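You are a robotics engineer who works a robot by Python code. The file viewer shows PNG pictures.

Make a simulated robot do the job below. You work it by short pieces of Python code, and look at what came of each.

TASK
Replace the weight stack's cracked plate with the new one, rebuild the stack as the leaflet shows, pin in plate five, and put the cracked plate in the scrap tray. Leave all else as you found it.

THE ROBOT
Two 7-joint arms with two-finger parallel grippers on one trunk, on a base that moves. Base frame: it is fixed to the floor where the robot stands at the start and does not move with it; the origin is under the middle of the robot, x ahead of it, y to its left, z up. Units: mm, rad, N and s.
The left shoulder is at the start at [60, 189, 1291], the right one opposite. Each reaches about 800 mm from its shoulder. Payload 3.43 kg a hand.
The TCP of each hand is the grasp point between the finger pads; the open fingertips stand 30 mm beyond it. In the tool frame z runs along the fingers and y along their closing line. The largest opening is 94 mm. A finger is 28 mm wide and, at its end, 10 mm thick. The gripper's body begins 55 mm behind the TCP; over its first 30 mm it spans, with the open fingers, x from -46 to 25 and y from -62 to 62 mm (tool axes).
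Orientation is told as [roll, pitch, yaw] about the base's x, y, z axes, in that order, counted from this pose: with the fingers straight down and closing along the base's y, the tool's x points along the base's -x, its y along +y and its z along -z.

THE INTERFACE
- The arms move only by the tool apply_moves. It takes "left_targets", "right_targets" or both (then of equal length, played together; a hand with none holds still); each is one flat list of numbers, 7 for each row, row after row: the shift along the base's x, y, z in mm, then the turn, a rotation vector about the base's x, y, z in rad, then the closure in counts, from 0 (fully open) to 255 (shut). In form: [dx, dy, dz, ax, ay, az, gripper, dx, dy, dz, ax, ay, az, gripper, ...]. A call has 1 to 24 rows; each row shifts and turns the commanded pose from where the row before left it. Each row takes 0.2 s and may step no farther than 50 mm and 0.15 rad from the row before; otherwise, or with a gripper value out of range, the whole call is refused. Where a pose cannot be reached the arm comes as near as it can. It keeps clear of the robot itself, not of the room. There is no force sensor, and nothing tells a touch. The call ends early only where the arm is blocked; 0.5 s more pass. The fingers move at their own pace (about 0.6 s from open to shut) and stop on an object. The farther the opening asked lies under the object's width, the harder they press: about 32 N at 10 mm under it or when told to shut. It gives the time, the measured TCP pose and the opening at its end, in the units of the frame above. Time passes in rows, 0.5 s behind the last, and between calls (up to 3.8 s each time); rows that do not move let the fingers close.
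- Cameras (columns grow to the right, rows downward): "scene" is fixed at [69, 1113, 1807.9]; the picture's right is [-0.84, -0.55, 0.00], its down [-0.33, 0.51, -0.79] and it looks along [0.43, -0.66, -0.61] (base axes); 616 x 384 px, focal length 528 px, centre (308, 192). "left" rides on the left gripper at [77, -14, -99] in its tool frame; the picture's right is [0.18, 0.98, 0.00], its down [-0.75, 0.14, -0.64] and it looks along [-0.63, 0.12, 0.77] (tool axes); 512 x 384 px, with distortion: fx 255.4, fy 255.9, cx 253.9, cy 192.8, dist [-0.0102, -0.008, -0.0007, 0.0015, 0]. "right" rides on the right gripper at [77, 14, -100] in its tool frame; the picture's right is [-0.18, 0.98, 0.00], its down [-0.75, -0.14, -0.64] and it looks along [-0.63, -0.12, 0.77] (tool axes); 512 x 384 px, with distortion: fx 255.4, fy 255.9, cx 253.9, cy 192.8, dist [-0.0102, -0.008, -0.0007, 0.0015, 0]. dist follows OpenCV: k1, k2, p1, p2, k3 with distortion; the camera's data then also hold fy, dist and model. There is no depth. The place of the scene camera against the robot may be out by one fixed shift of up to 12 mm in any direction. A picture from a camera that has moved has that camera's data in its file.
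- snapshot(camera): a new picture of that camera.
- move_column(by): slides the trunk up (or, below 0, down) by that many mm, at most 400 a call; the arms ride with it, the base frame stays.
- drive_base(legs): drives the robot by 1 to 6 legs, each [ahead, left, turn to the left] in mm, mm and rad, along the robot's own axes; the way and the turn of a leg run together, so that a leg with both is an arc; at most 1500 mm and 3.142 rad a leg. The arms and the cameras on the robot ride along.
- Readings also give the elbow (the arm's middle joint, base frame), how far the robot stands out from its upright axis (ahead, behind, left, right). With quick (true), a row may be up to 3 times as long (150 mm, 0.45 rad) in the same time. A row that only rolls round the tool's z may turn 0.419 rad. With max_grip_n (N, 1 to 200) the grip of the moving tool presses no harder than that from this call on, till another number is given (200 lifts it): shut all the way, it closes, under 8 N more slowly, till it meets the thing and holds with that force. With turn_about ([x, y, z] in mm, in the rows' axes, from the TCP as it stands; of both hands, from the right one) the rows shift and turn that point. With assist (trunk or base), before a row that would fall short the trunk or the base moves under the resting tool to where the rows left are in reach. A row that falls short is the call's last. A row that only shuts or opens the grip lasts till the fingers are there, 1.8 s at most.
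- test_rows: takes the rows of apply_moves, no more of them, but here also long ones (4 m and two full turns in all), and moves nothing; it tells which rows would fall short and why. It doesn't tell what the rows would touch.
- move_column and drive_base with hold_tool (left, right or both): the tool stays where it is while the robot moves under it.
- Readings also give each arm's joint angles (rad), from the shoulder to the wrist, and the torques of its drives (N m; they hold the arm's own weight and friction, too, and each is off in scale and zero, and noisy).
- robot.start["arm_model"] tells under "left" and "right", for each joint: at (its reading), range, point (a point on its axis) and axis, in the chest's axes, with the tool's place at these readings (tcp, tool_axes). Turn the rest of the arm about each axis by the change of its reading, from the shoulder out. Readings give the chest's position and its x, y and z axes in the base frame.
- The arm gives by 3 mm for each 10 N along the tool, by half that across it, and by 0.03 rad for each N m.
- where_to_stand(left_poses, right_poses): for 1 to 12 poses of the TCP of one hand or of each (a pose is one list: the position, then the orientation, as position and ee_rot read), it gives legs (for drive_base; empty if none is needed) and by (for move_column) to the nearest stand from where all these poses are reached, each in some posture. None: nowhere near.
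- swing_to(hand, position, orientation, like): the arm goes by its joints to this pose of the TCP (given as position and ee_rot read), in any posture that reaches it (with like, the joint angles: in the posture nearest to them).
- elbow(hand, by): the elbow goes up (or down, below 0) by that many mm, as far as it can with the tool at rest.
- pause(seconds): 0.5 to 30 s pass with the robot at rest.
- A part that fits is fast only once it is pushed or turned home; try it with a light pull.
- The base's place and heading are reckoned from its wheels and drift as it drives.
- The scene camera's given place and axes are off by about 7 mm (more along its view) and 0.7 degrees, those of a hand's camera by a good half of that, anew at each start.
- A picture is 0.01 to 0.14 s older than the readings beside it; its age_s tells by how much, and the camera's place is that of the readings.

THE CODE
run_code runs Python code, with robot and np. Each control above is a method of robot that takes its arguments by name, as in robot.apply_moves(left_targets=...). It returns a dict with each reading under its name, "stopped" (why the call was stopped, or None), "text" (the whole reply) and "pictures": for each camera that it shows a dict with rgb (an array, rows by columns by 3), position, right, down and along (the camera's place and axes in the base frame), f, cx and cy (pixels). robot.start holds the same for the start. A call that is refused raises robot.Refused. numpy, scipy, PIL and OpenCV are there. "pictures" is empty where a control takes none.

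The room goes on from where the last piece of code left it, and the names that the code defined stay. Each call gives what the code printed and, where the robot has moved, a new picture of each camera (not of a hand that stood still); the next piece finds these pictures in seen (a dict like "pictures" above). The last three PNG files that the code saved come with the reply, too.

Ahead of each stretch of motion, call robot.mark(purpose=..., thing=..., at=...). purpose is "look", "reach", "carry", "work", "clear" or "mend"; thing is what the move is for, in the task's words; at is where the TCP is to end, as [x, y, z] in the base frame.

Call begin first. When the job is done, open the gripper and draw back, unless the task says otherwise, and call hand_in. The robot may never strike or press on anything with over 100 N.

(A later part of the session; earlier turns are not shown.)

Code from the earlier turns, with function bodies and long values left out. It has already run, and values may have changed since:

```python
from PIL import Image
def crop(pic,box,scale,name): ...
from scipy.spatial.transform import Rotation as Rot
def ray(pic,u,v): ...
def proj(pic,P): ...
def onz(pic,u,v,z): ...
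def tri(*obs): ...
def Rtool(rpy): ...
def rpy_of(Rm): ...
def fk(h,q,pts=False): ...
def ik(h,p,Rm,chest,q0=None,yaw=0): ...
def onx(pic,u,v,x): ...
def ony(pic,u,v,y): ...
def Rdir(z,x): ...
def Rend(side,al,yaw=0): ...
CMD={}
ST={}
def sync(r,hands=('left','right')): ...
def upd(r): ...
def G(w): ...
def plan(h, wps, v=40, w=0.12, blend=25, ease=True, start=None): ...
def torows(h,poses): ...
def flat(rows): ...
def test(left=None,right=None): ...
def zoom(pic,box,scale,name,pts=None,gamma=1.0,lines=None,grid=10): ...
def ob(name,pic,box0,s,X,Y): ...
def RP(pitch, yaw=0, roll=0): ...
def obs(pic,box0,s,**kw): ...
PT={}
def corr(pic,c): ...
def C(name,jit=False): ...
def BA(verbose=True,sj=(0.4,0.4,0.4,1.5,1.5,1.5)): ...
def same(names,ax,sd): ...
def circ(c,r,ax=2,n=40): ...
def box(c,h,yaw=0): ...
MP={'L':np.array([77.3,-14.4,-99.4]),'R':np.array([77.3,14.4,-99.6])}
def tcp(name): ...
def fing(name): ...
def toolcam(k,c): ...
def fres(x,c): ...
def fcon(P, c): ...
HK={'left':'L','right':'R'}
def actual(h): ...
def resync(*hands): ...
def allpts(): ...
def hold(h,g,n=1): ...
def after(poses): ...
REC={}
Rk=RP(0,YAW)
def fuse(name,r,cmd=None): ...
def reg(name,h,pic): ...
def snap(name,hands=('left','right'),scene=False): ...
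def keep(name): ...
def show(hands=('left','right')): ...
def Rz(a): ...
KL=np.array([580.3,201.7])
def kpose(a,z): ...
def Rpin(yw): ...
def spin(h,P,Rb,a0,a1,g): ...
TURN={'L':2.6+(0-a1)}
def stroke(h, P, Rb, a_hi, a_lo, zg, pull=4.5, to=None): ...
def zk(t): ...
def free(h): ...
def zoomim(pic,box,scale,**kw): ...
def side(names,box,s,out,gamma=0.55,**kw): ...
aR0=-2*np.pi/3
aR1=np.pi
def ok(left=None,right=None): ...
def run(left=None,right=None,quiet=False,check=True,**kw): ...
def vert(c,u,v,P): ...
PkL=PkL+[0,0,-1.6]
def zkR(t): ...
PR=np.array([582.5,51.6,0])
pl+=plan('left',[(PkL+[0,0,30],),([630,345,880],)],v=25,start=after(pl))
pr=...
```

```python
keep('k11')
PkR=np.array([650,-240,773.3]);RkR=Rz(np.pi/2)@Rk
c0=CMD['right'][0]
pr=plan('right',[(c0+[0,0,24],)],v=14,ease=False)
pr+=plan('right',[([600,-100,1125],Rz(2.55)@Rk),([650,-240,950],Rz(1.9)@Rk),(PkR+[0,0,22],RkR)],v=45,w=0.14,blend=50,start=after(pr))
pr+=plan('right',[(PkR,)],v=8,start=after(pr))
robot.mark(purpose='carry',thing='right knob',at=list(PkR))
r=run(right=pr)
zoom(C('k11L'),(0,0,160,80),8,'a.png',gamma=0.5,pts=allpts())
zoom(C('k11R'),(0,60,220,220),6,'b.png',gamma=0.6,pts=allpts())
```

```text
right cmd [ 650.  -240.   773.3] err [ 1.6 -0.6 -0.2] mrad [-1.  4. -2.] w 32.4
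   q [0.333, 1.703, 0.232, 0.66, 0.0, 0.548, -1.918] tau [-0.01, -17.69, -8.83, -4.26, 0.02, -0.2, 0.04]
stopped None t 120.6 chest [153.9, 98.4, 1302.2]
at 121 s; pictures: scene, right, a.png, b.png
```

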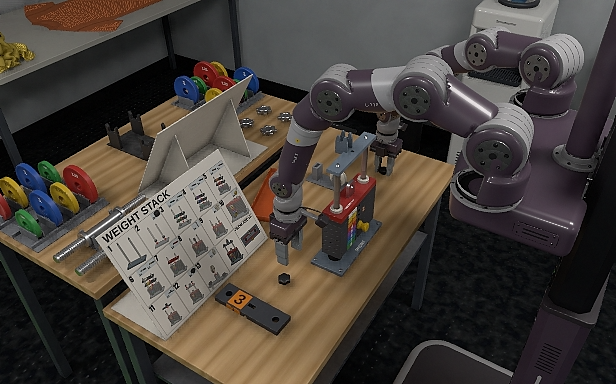

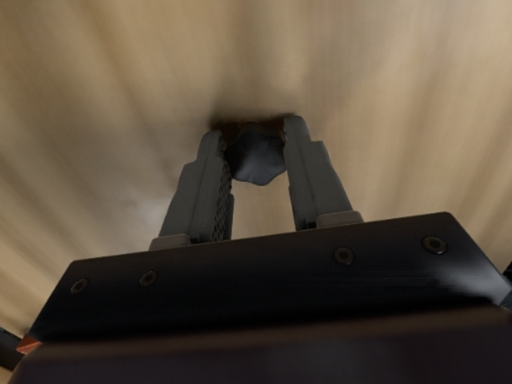

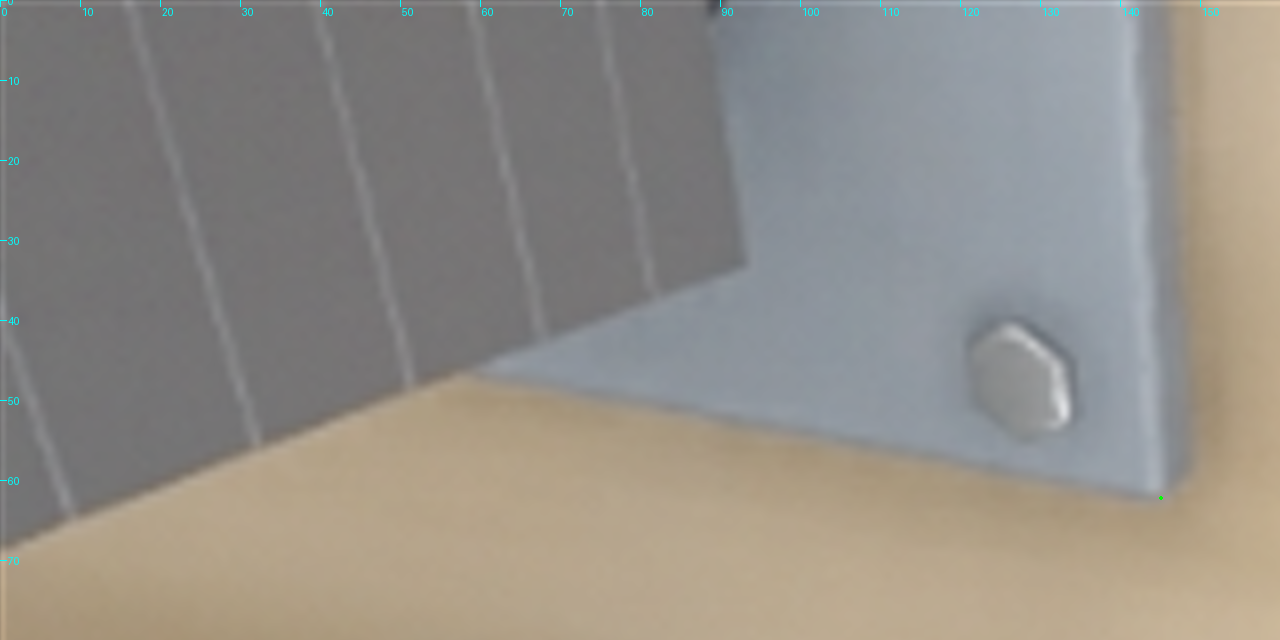

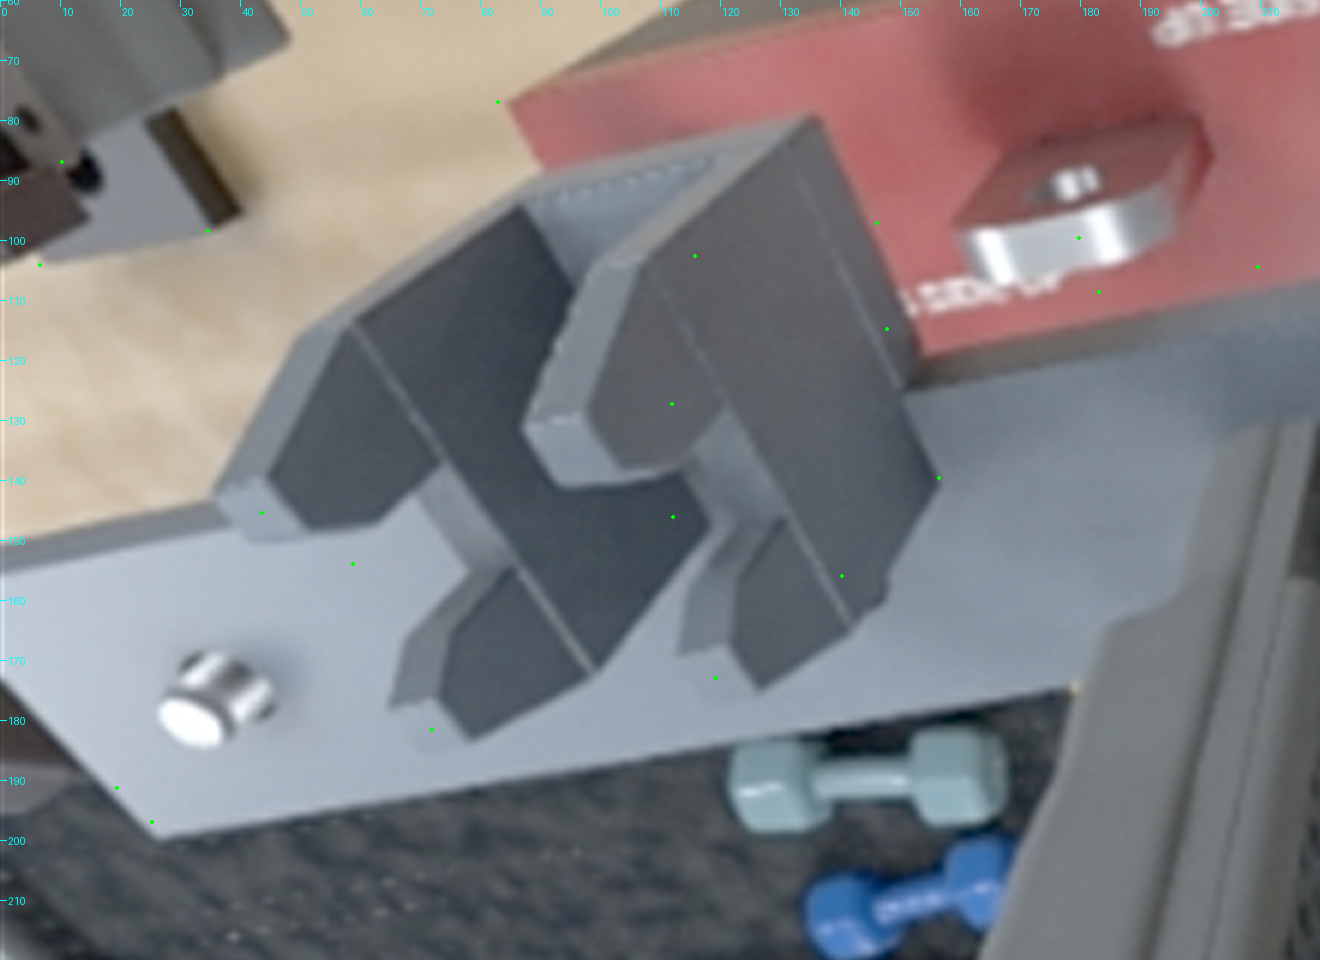

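```python
r=run(right=[(PkR+[0,0,-1.5],RkR,255)])
c=C('k11L')
print([vert(c,X/8,Y/8,PT['redBL']).round(1) for X,Y in((749,266),(656,298),(543,338),(413,385),(258,445),(72,520))])
c=C('k11R');print('stud top',vert(c,192/6,60+724/6,np.r_[KL,0]),'base',vert(c,233/6,60+690/6,np.r_[KL,0]))
```

```text
right cmd [ 650.  -240.   771.8] err [ 1.6 -0.6  1.3] mrad [-1.  2. -0.] w 32.4
   q [0.333, 1.705, 0.23, 0.658, 0.0, 0.546, -1.92] tau [0.35, -16.19, -8.17, -4.05, 0.1, -0.35, -0.08]
stopped None t 120.9 chest [153.6, 98.6, 1302.2]
[array([608.3, 227. , 778.6]), array([608.2, 226.9, 794. ]), array([608.1, 226.9, 810.2]), array([608.1, 226.9, 826. ]), array([608.2, 226.9, 842.1]), array([608.3, 226.9, 858.3])]
stud top [ 580.08  201.6  1066.84] base [ 579.78  201.46 1060.16]
at 121 s; pictures: scene
```

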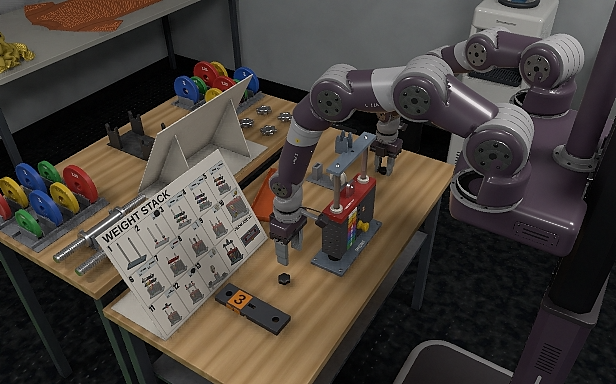

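```python
REC['knobRtab']=[PkR+[0,0,-0.3],RkR,255]
YAW=0.9;Rk=RP(0,YAW)
P=PkR+[0,0,-0.5]
pr=[(P,RkR,G(42)),(P,RkR,G(54)),(P,RkR,G(54))]
Pbar=np.array([605.6,126.7,1098.0])
pr+=plan('right',[(P+[0,0,30],),([630,-200,950],Rz(1.15)@Rk),([600,-60,1160],Rz(0.45)@Rk),(Pbar+[0,0,62],Rk),(Pbar+[0,0,25],)],v=45,w=0.14,blend=45,start=after(pr))
pr+=plan('right',[(Pbar,)],v=12,start=after(pr))
print([p[0].round(0).tolist() for p in pr])
robot.mark(purpose='reach',thing='top bar',at=list(Pbar))
r=run(right=pr)
```

```text
[[650.0, -240.0, 773.0], [650.0, -240.0, 773.0], [650.0, -240.0, 773.0], [650.0, -240.0, 795.0], [645.0, -230.0, 838.0], [639.0, -219.0, 880.0], [634.0, -207.0, 923.0], [628.0, -190.0, 963.0], [623.0, -167.0, 1000.0], [618.0, -142.0, 1037.0], [612.0, -118.0, 1073.0], [607.0, -93.0, 1110.0], [603.0, -67.0, 1143.0], [601.0, -31.0, 1159.0], [602.0, 13.0, 1160.0], [604.0, 57.0, 1160.0], [605.0, 102.0, 1160.0], [606.0, 127.0, 1141.0], [606.0, 127.0, 1123.0], [606.0, 127.0, 1119.0], [606.0, 127.0, 1110.0], [606.0, 127.0, 1101.0], [606.0, 127.0, 1098.0]]
right cmd [ 605.6  126.7 1098. ] err [1.1 0.1 0.7] mrad [-0.  2.  3.] w 54.3
   q [-0.501, 0.609, 0.408, 1.414, 0.002, 0.709, 0.483] tau [0.36, -16.62, -10.13, -4.86, 0.07, -0.09, -0.04]
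stopped None t 126.3 chest [154.6, 99.0, 1303.6]
at 126 s; pictures: scene, right
```

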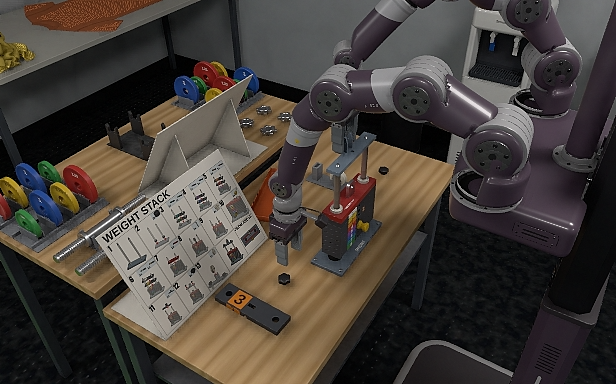

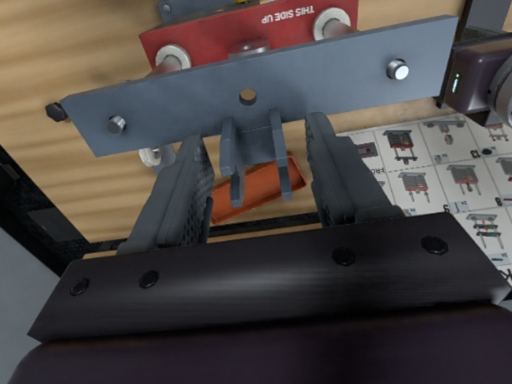

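```python
keep('b0')
r=run(right=hold('right',255,2));snap('barG',('right',));REC['bar']=[Pbar.copy(),Rk,255]
robot.mark(purpose='carry',thing='top bar',at=list(Pbar+[0,0,22]))
r=run(right=plan('right',[(Pbar+[0,0,22],)],v=6));snap('barUp',('right',))
W=Image.new('RGB',(1500,1200));W.paste(zoomim(C('barGR'),(50,0,480,170),3.45,gamma=0.7,grid=20),(0,0));W.paste(zoomim(C('barUpR'),(50,0,480,170),3.45,gamma=0.7,grid=20),(0,600));W.save('a.png')
```

```text
right cmd [ 605.6  126.7 1098. ] err [ 0.6 -0.1  0.2] mrad [-0.  5.  4.] w 34.3
   q [-0.501, 0.613, 0.405, 1.41, 0.003, 0.717, 0.48] tau [0.42, -16.26, -10.84, -6.0, 0.21, -0.33, -0.17]
stopped None t 127.1 chest [154.5, 98.7, 1303.6]
right cmd [ 605.6  126.7 1120. ] err [1.5 1.1 0.8] mrad [-1.  1.  4.] w 34.5
   q [-0.504, 0.574, 0.387, 1.421, -0.002, 0.759, 0.487] tau [0.54, -19.39, -12.43, -7.22, 0.08, 0.14, -0.03]
stopped None t 128.4 chest [154.9, 100.5, 1302.7]
at 128 s; pictures: scene, right, a.png
```

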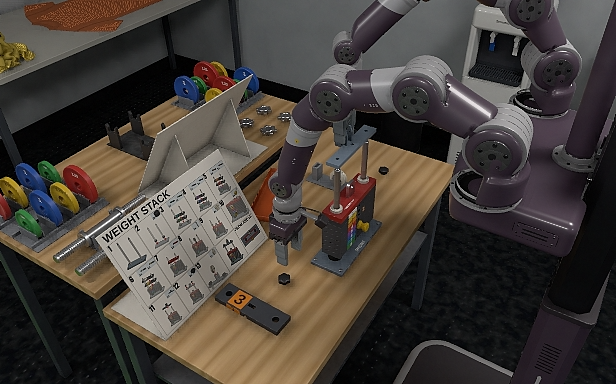

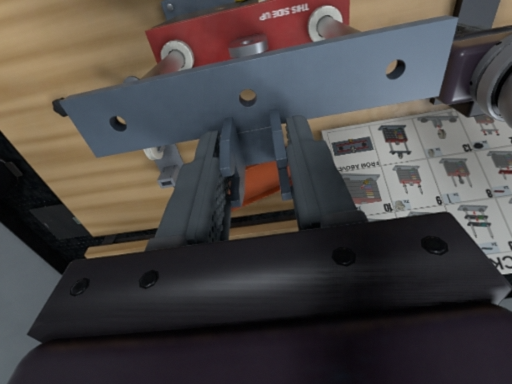

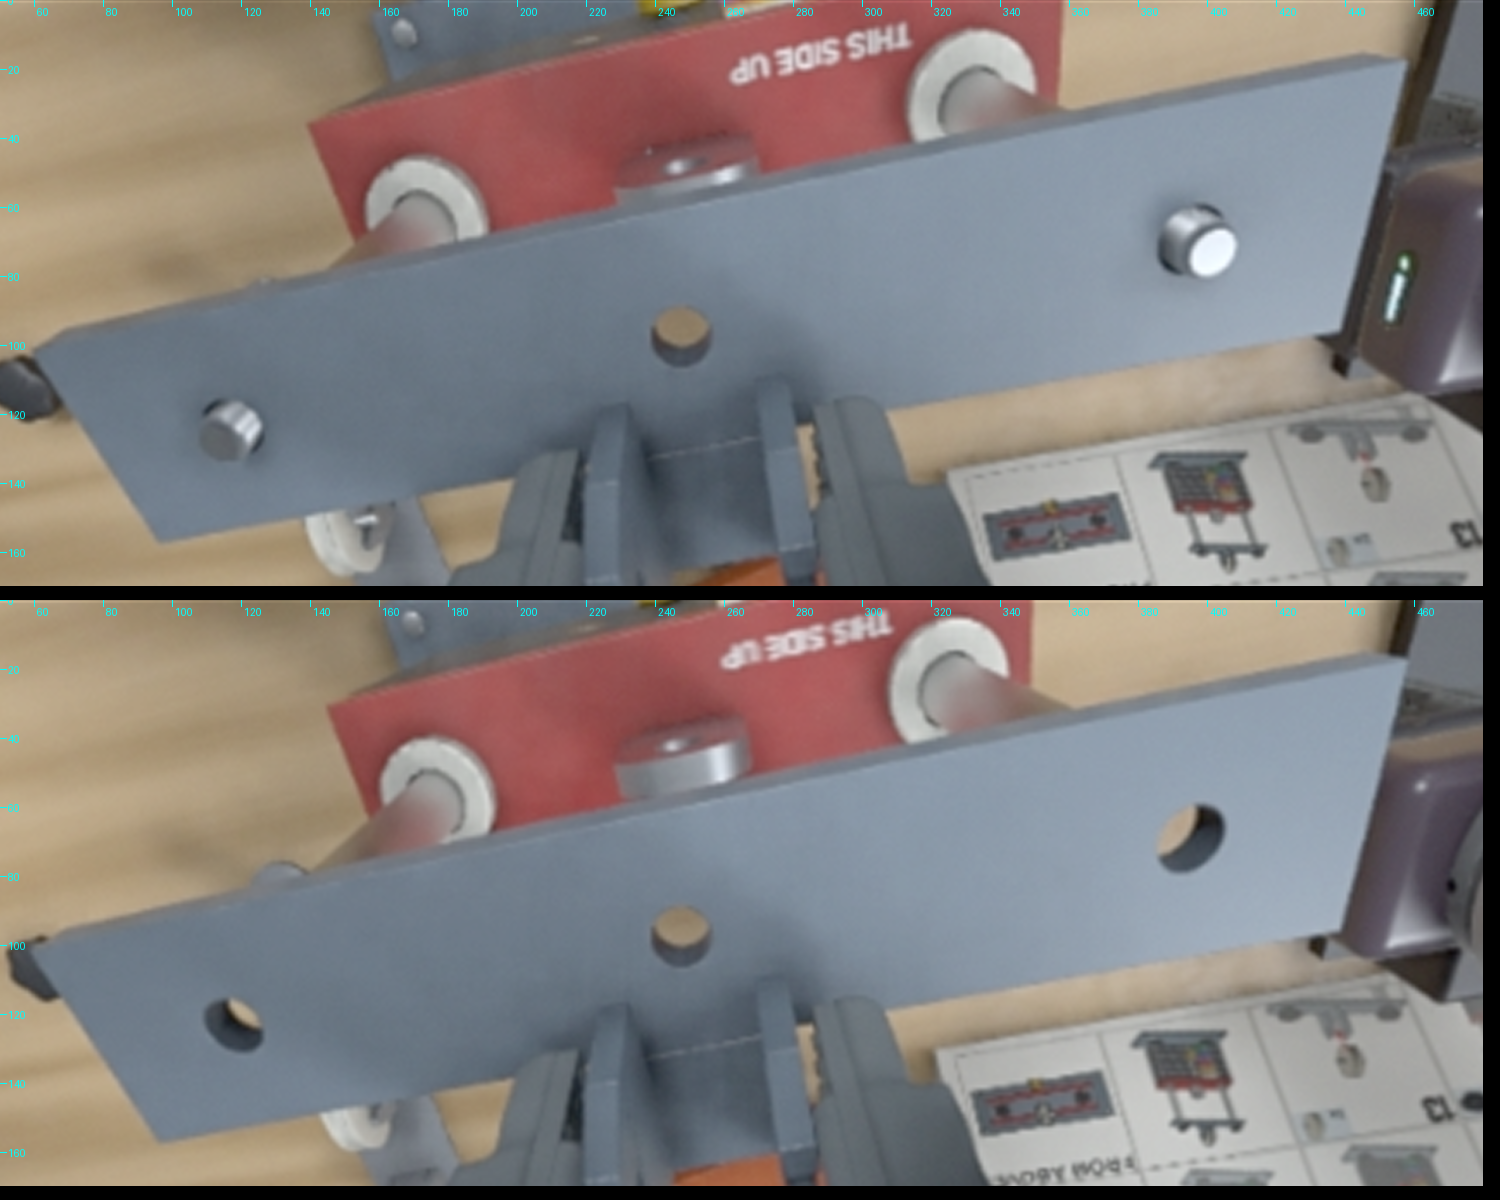

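```python
PbT=np.array([580,-285,787.3])
pr=plan('right',[(Pbar+[0,0,45],),([585,-230,1135],),([580,-285,1000],),(PbT+[0,0,22],)],v=42,blend=50)
pr+=plan('right',[(PbT,)],v=8,start=after(pr))
robot.mark(purpose='carry',thing='top bar',at=list(PbT))
r=run(right=pr);snap('barT',('right',))
```

```text
right cmd [ 580.  -285.   787.3] err [-0.3 -1.   1.7] mrad [ 0. -0.  2.] w 34.5
   q [0.492, 1.395, 0.492, 0.932, 0.0, 0.321, -0.51] tau [0.26, -19.57, -8.86, -3.4, 0.09, -0.27, -0.08]
stopped None t 133.3 chest [154.8, 98.4, 1295.0]
at 133 s; pictures: scene, right
```

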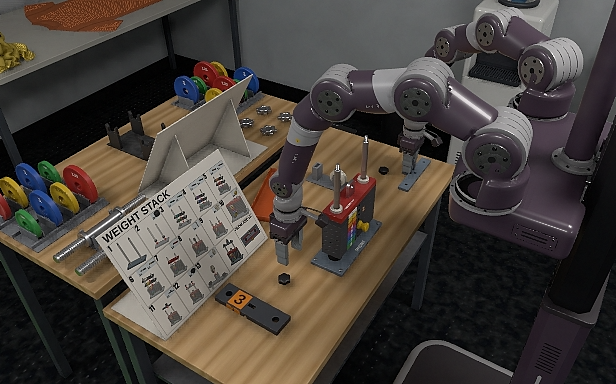

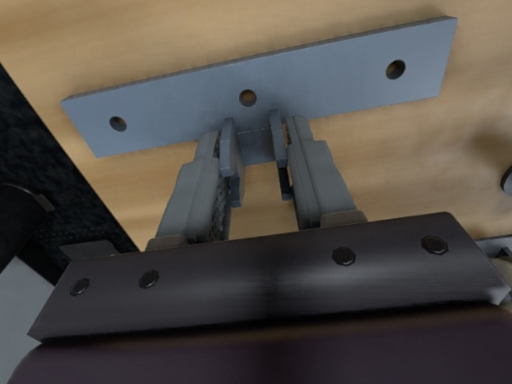

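```python
r=run(right=[(PbT+[0,0,-1.2],Rk,255),(PbT+[0,0,-2.4],Rk,255)]);snap('barT2',('right',))
```

```text
right cmd [ 580.  -285.   784.9] err [-0.1 -0.8  4. ] mrad [0. 1. 2.] w 34.5
   q [0.492, 1.398, 0.489, 0.927, 0.002, 0.326, -0.511] tau [0.88, -17.16, -7.67, -2.73, -0.19, -0.62, 0.16]
stopped None t 133.8 chest [153.9, 99.0, 1295.5]
at 134 s; pictures: scene
```

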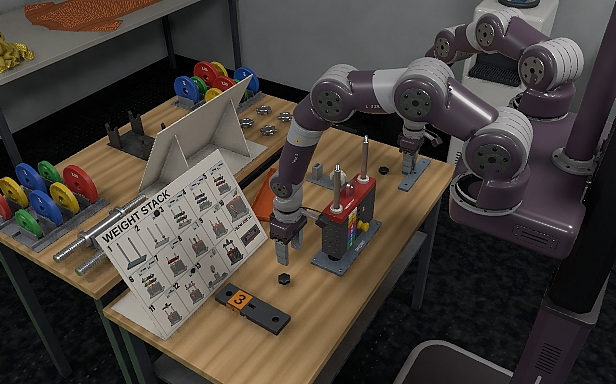

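```python
REC['barTab']=[np.array([580,-285,788.3]),Rk,255]
def Rmid(A,B,s): return Rot.from_rotvec(s*Rot.from_matrix(B@A.T).as_rotvec()).as_matrix()@A
def ikpath(h,poses,every=1):
    q=np.array(ST[h+'_joint angles']);ch=np.array(ST['chest position'])
    for i,(p_,R_,g) in enumerate(poses):
        q,e=ik(h,p_,R_,ch,q0=q)
        if i%every==0: print(i+1,p_.round(0),q,round(e,1),'cam',(p_+R_@(MP[HK[h]]+[10,0,-9])).round(0))
for yw in(30,36,42,48):
    Rp=Rpin(yw+YAW)
    a=np.radians(yw);Pp=np.array([551-14*np.sin(a)-30*np.cos(a),122-(-14*np.cos(a)+30*np.sin(a)),831])
    pr=plan('right',[([580,-285,860],),([540,-130,900],Rmid(Rk,Rp,0.55)),(Pp-Rp[:,2]*55+[-10,0,5],Rp),(Pp,),(Pp+[-68,0,0],)],v=60,w=0.2,blend=40,ease=False)
    print(yw,Pp,len(pr),ok(right=pr))
```

```text
TEST: right hand would fall short: row 13, 14, 15, 16 (row 13: the arm would meet the robot's body; short by 33.0 mm and 0.157 rad; the last pose is in reach with the trunk moved by -100.0 mm; with assist the robot looks for a place from which the rows are in reach)
30 [518.02 119.12 831.  ] 16 False
TEST: right hand would fall short: row 16 (row 16: the arm would meet the robot's body; short by 51.0 mm and 0.0 rad; the last pose is in reach with the trunk moved by -400.0 mm; with assist the robot looks for a place from which the rows are in reach)
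36 [518.5  115.69 831.  ] 16 False
TEST: right hand would fall short: row 4, 5, 6, 7, 8, 9, 10, 11, 12, 13, 14, 15, 16, 17 (row 4: joint 3 at its end (1 is at the shoulder); short by 9.0 mm and 0.07 rad; the last pose is in reach with the trunk moved by -400.0 mm; with assist the robot looks for a place from which the rows are in reach)
42 [519.34 112.33 831.  ] 17 False
TEST: right hand would fall short: row 4, 5, 6, 7, 8, 9, 10, 11, 12, 13, 14, 15, 16, 17 (row 4: joint 3 at its end (1 is at the shoulder); short by 9.0 mm and 0.087 rad; another posture of the arm reaches the last pose; with assist the robot looks for a place from which the rows are in reach)
48 [520.52 109.07 831.  ] 17 False
at 134 s; pictures: scene
```

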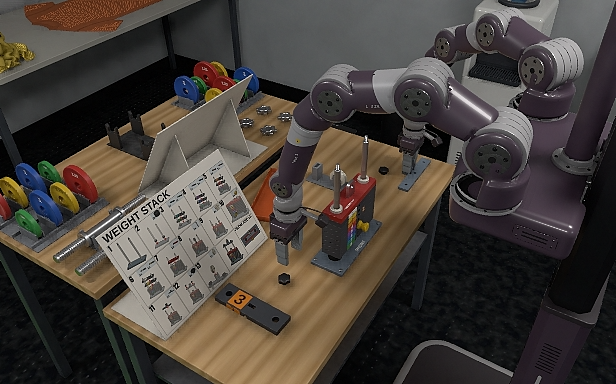

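```python
CX,CY=581.4,126.4
Zs=Rz(np.radians(YAW))
def W_(x,y,z): return Zs@np.array([x,y,0.])+[CX,CY,z]
ln=[np.array([W_(-28,-100,905.5-16*n),W_(-28,60,905.5-16*n)]) for n in range(0,9)]
ln2=[circ(W_(-55,0,830),12,0),circ(W_(-31,0,830),12,0)]
W=Image.new('RGB',(1500,1300))
W.paste(zoomim(C('p0S'),(338,195,380,255),14,lines=ln+ln2),(0,0))
W.paste(zoomim(C('p0L',1),(165,105,235,165),12,lines=ln2),(600,0))
W.paste(zoomim(C('p1R',1),(290,28,345,70),12,lines=ln2),(0,800))
W.paste(zoomim(C('p1L',1),(105,22,165,66),12,lines=ln2),(700,760))
W.save('a.png')
zoom(C('p0L'),(165,105,235,165),14,'b.png',gamma=0.6)
zoom(C('p0S'),(338,195,380,255),16,'c.png',gamma=0.6)
```

```text
at 134 s; pictures: a.png, b.png, c.png
```

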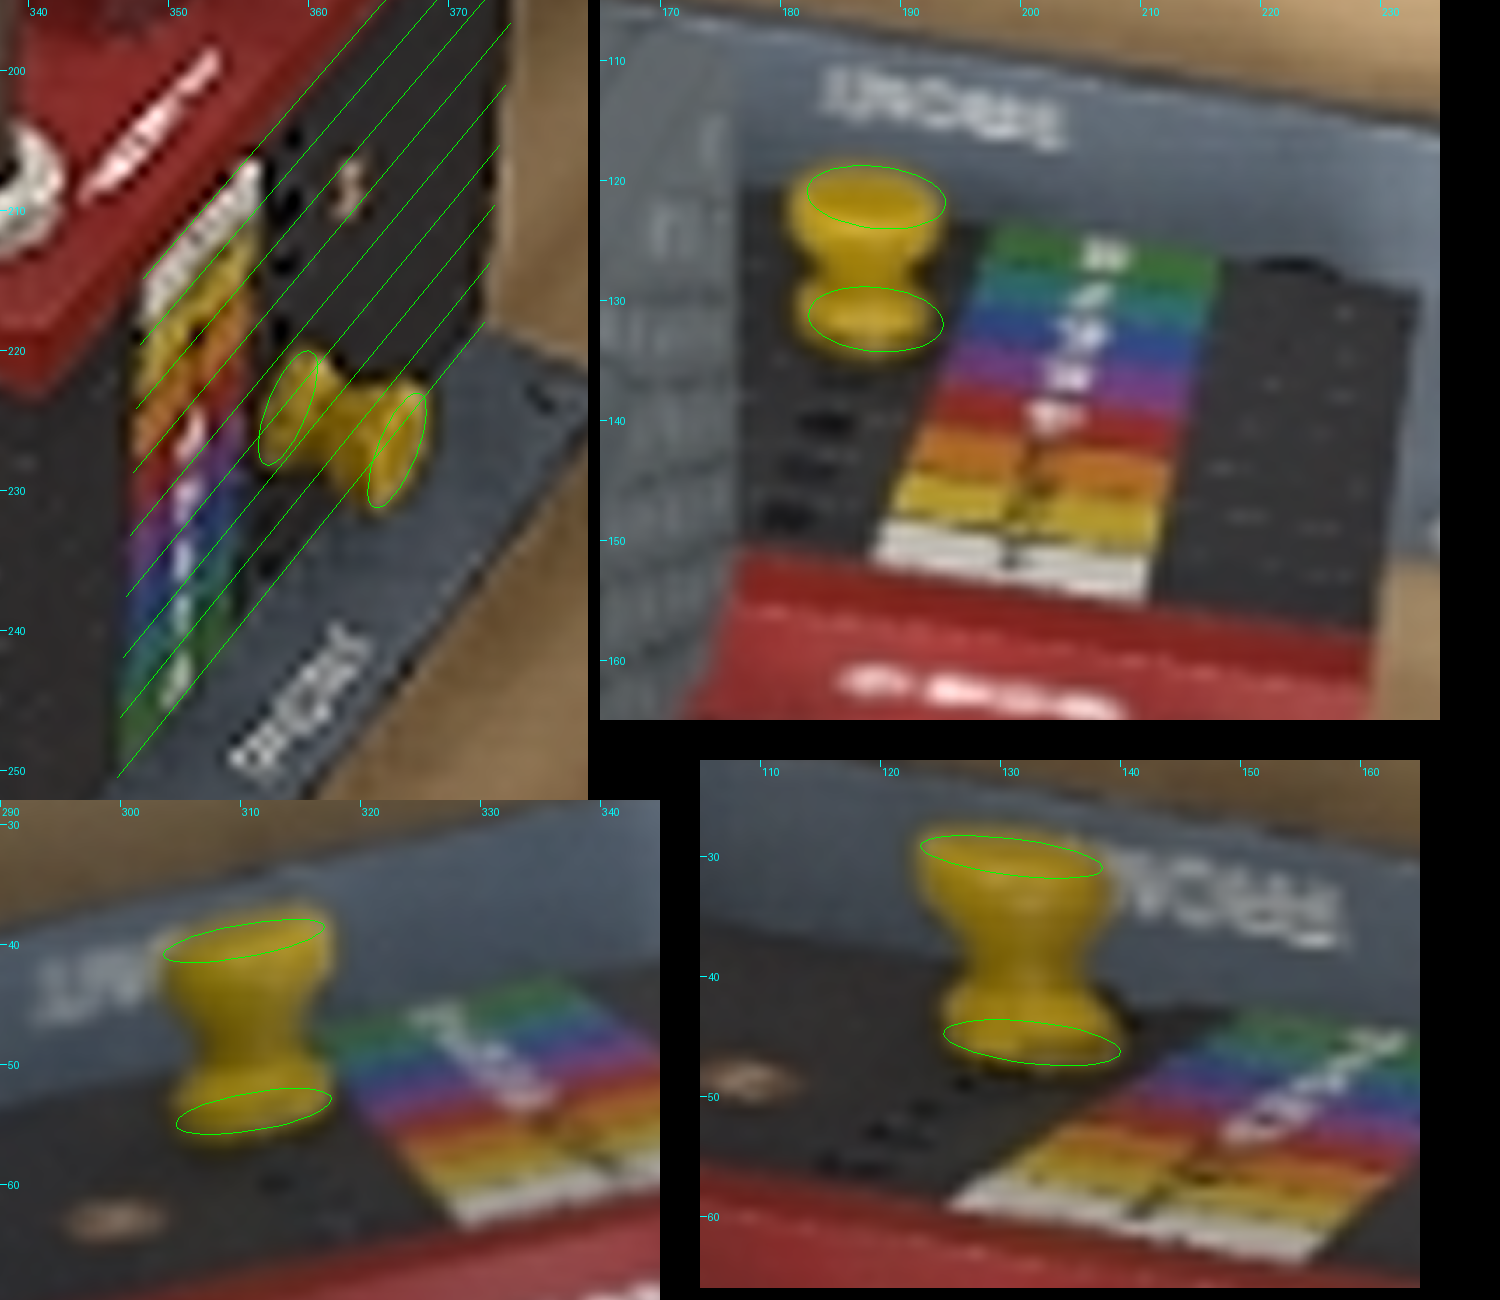

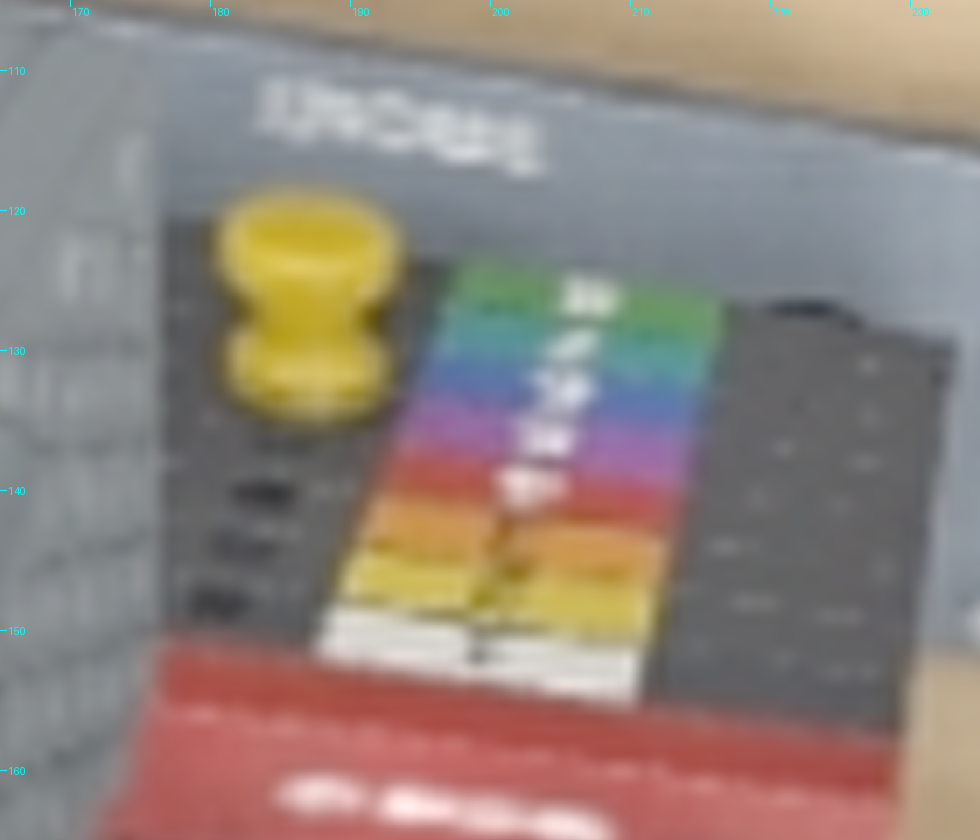

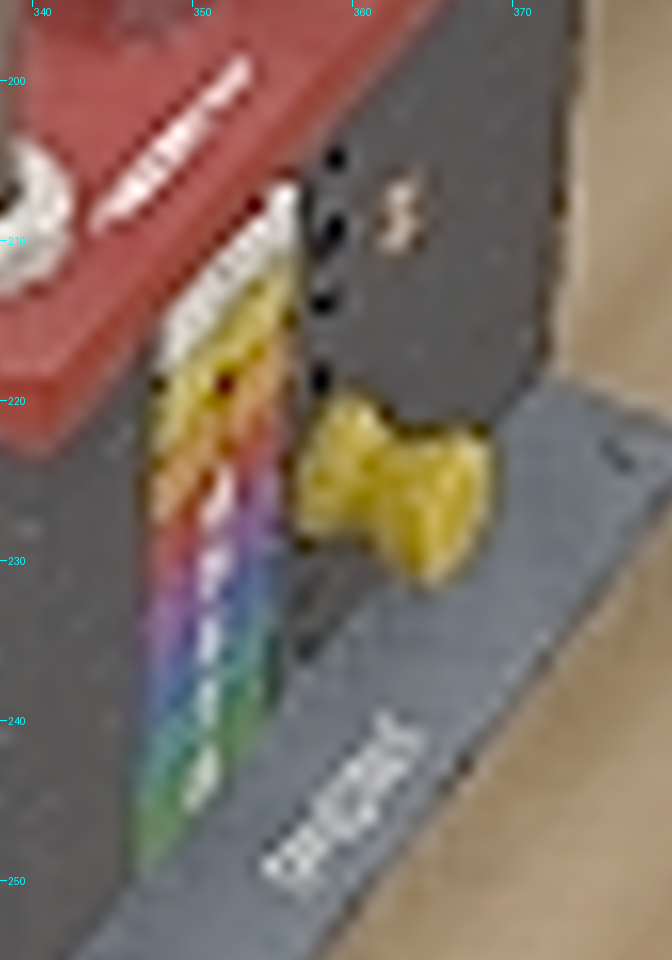

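```python
Rpn=RP(28,YAW)
Ppn=W_(525-CX,0,848.4);ex=Zs[:,0]
P=REC['barTab'][0]
rel=[(P+[0,0,-1],Rk,G(46)),(P+[0,0,-0.5],Rk,G(56)),(P,Rk,G(56))]
Ppre=Ppn-Rpn[:,2]*35-ex*5
pr=rel+plan('right',[(P+[0,0,55],),([545,-120,900],RP(5,YAW),G(48)),([500,40,905],RP(17,YAW)),(Ppre,Rpn)],v=42,w=0.12,blend=40,start=after(rel))
Rpt=RP(20,-35);Ppt=np.array([500,-70,772.])
more=plan('right',[(Ppn,),(Ppn-66*ex,),([465,20,850],RP(24,-18)),(Ppt+[0,0,30],Rpt),(Ppt,)],v=40,start=after(pr),blend=5,ease=False)
print(len(pr),len(more),ok(right=pr),ok(right=pr+more))
ikpath('right',pr+more)
```

```text
16 9 True True
1 [ 580. -285.  787.] [ 0.49  1.41  0.49  0.92 -0.    0.33 -0.5 ] 0.0 cam [ 492. -272.  896.]
2 [ 580. -285.  788.] [ 0.49  1.41  0.49  0.92 -0.    0.33 -0.5 ] 0.0 cam [ 492. -272.  896.]
3 [ 580. -285.  788.] [ 0.49  1.41  0.49  0.92 -0.    0.33 -0.5 ] 0.0 cam [ 492. -272.  897.]
4 [ 580. -285.  809.] [ 0.49  1.32  0.51  0.99 -0.    0.32 -0.5 ] 0.0 cam [ 492. -272.  917.]
5 [ 578. -275.  843.] [ 0.47  1.18  0.56  1.11  0.    0.29 -0.49] 0.0 cam [ 490. -262.  951.]
6 [ 571. -241.  858.] [ 0.4   1.06  0.63  1.23  0.05  0.2  -0.46] 0.0 cam [ 481. -228.  965.]
7 [ 563. -203.  872.] [ 0.32  0.96  0.71  1.33  0.13  0.11 -0.46] 0.0 cam [ 470. -190.  976.]
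8 [ 555. -165.  885.] [ 0.22  0.82  0.85  1.35  0.25  0.06 -0.49] 0.0 cam [ 460. -152.  987.]
9 [ 546. -127.  896.] [ 0.12  0.68  1.02  1.33  0.34  0.03 -0.47] 0.0 cam [ 450. -114.  997.]
10 [536. -88. 901.] [-0.01  0.63  1.06  1.41 -0.01 -0.08 -0.  ] 0.0 cam [435. -75. 997.]
11 [525. -48. 902.] [-0.15  0.6   1.08  1.46  0.14 -0.18 -0.  ] 0.0 cam [419. -35. 993.]
12 [514.  -9. 903.] [-0.31  0.59  1.1   1.49  0.26 -0.27  0.04] 0.0 cam [403.   4. 989.]
13 [504.  31. 903.] [-0.48  0.6   1.1   1.49  0.39 -0.33  0.07] 0.0 cam [390.  43. 983.]
14 [501.  70. 896.] [-0.64  0.67  1.07  1.46  0.54 -0.41  0.08] 0.0 cam [381.  83. 966.]
15 [503. 109. 884.] [-0.78  0.78  1.02  1.39  0.71 -0.48  0.06] 0.0 cam [377. 122. 943.]
16 [504. 125. 879.] [-0.83  0.83  0.99  1.36  0.78 -0.51  0.05] 0.0 cam [375. 138. 934.]
17 [522. 125. 849.] [-0.79  0.97  0.94  1.24  0.76 -0.49  0.01] 0.0 cam [394. 138. 904.]
18 [484. 125. 848.] [-0.89  0.93  1.01  1.28  0.77 -0.54  0.12] 0.0 cam [356. 137. 903.]
19 [460. 111. 849.] [-0.93  0.89  1.07  1.32  0.77 -0.57  0.21] 0.0 cam [333. 129. 905.]
20 [462.  75. 849.] [-0.84  0.86  1.12  1.35  0.73 -0.57  0.28] 0.0 cam [339. 107. 908.]
21 [464.  38. 850.] [-0.73  0.83  1.16  1.37  0.69 -0.57  0.33] 0.0 cam [347.  84. 912.]
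22 [471.   3. 841.] [-0.59  0.85  1.17  1.35  0.65 -0.56  0.35] 0.0 cam [362.  61. 906.]
23 [484. -29. 824.] [-0.44  0.92  1.16  1.28  0.61 -0.54  0.34] 0.0 cam [383.  39. 892.]
24 [497. -62. 806.] [-0.29  1.    1.12  1.22  0.59 -0.5   0.31] 0.0 cam [405.  16. 878.]
25 [500. -70. 772.] [-0.26  1.15  1.07  1.1   0.6  -0.48  0.29] 0.0 cam [411.  10. 844.]
at 134 s; pictures: scene
```

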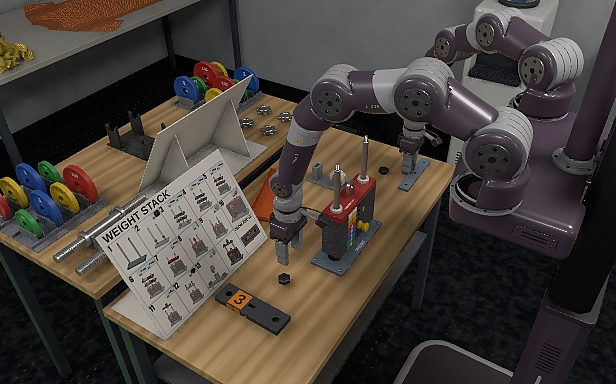

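```python
robot.mark(purpose='reach',thing='pin',at=list(Ppn))
r=run(right=pr);snap('pin0',('right',))
zoom(C('pin0R'),(130,40,400,240),5.4,'a.png',gamma=0.55,lines=ln+ln2)
```

```text
right cmd [503.6 125.2 879.3] err [-0.9  0.1  1. ] mrad [-1. -1. -6.] w 48.5
   q [-0.836, 0.649, 1.321, 1.08, 0.967, -0.436, -0.157] tau [0.59, -13.17, -7.27, -2.31, 0.02, -0.7, 0.02]
stopped None t 137.5 chest [153.7, 100.7, 1295.6]
at 137 s; pictures: scene, right, a.png
```

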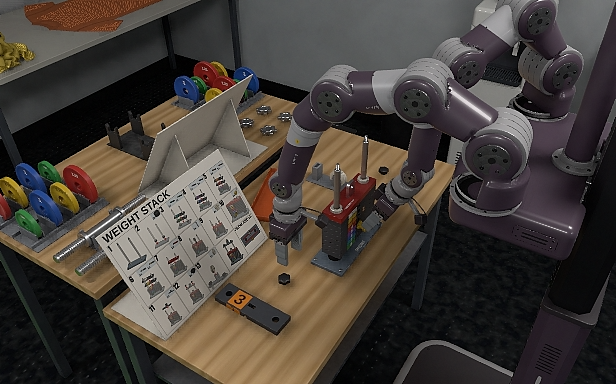

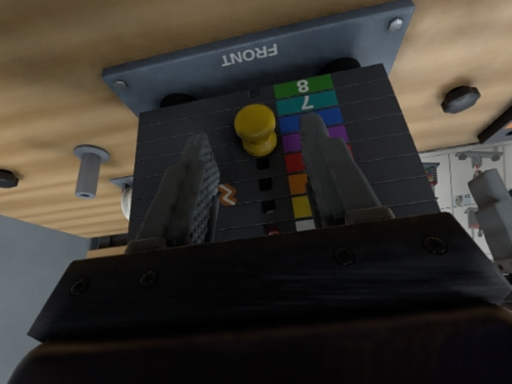

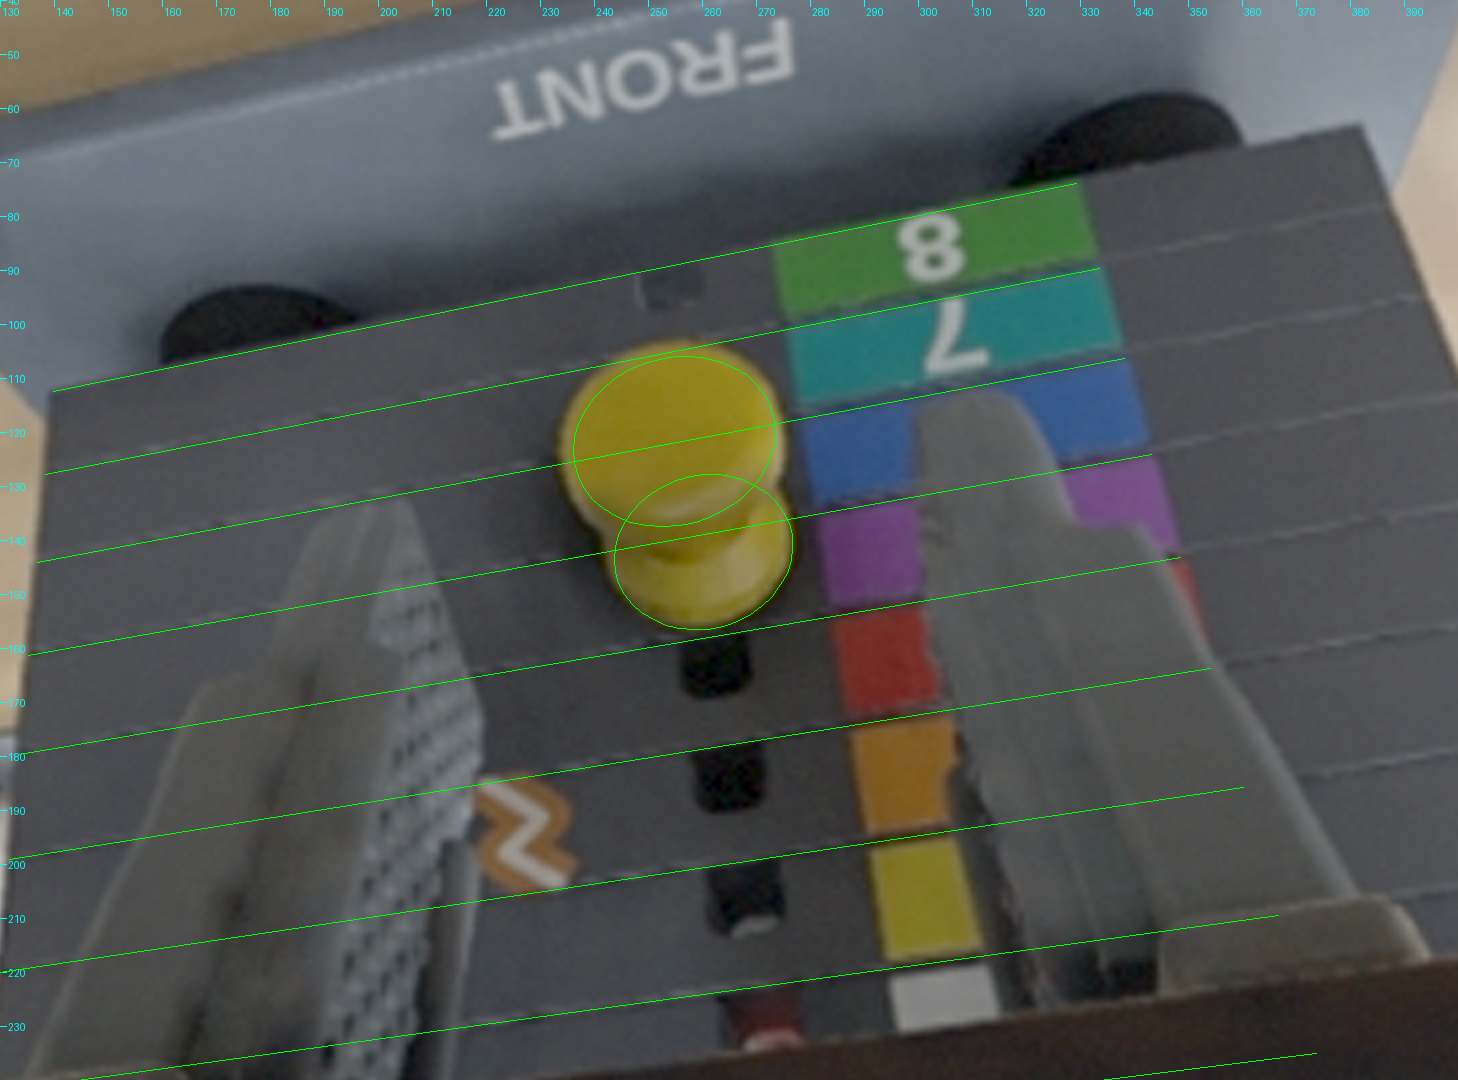

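```python
Ppn=Ppn+[0.3,-0.6,-0.5]
pr=plan('right',[(Ppn,)],v=13);pr+=[(Ppn,Rpn,255)]*2
r=run(right=pr);snap('pinG',('right',));REC['pin']=[Ppn.copy(),Rpn,255]
robot.mark(purpose='work',thing='pin',at=list(Ppn-68*ex))
r=run(right=plan('right',[(Ppn-10*ex,)],v=5));snap('pin1',('right',))
```

```text
right cmd [525.3 124.9 847.9] err [-0.1  0.3  1. ] mrad [-1.  2. -4.] w 24.1
   q [-0.78, 0.826, 1.253, 0.955, 0.937, -0.417, -0.187] tau [0.26, -14.06, -7.15, -2.31, 0.01, -0.84, 0.02]
stopped None t 139.5 chest [153.9, 100.7, 1295.5]
right cmd [515.3 124.8 847.9] err [ 0.6 -0.  -0.2] mrad [-1. -1. -6.] w 24.1
   q [-0.801, 0.812, 1.279, 0.96, 0.934, -0.431, -0.157] tau [-0.13, -13.08, -7.03, -1.91, 0.02, -0.57, -0.04]
stopped None t 140.7 chest [153.8, 100.7, 1295.6]
at 141 s; pictures: scene, right
```

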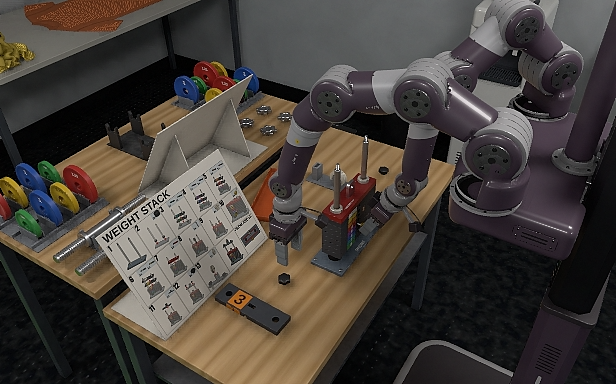

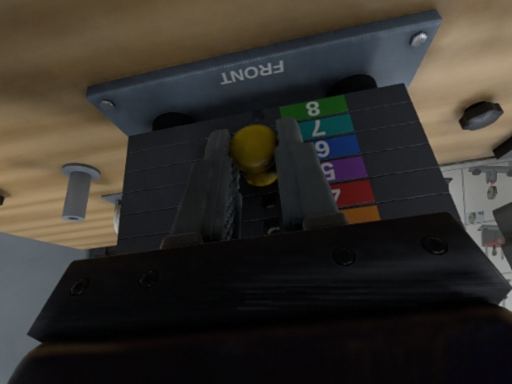

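```python
r=run(right=plan('right',[(Ppn-70*ex,)],v=15));snap('pin2',('right',),scene=True)
side(['pinGR','pin1R','pin2R'],(215,105,305,235),5.5,'a.png',gamma=0.45)
zoom(C('pin2S'),(340,195,400,255),16,'b.png',gamma=0.7)
```

```text
right cmd [455.3 123.8 847.9] err [ 0.1 -0.6 -1.1] mrad [-2. -1. -6.] w 24.1
   q [-0.967, 0.735, 1.396, 1.012, 0.953, -0.49, 0.005] tau [0.61, -12.9, -6.26, -1.74, 0.03, -0.78, 0.01]
stopped None t 142.2 chest [153.4, 100.8, 1295.5]
at 142 s; pictures: scene, right, a.png, b.png
```

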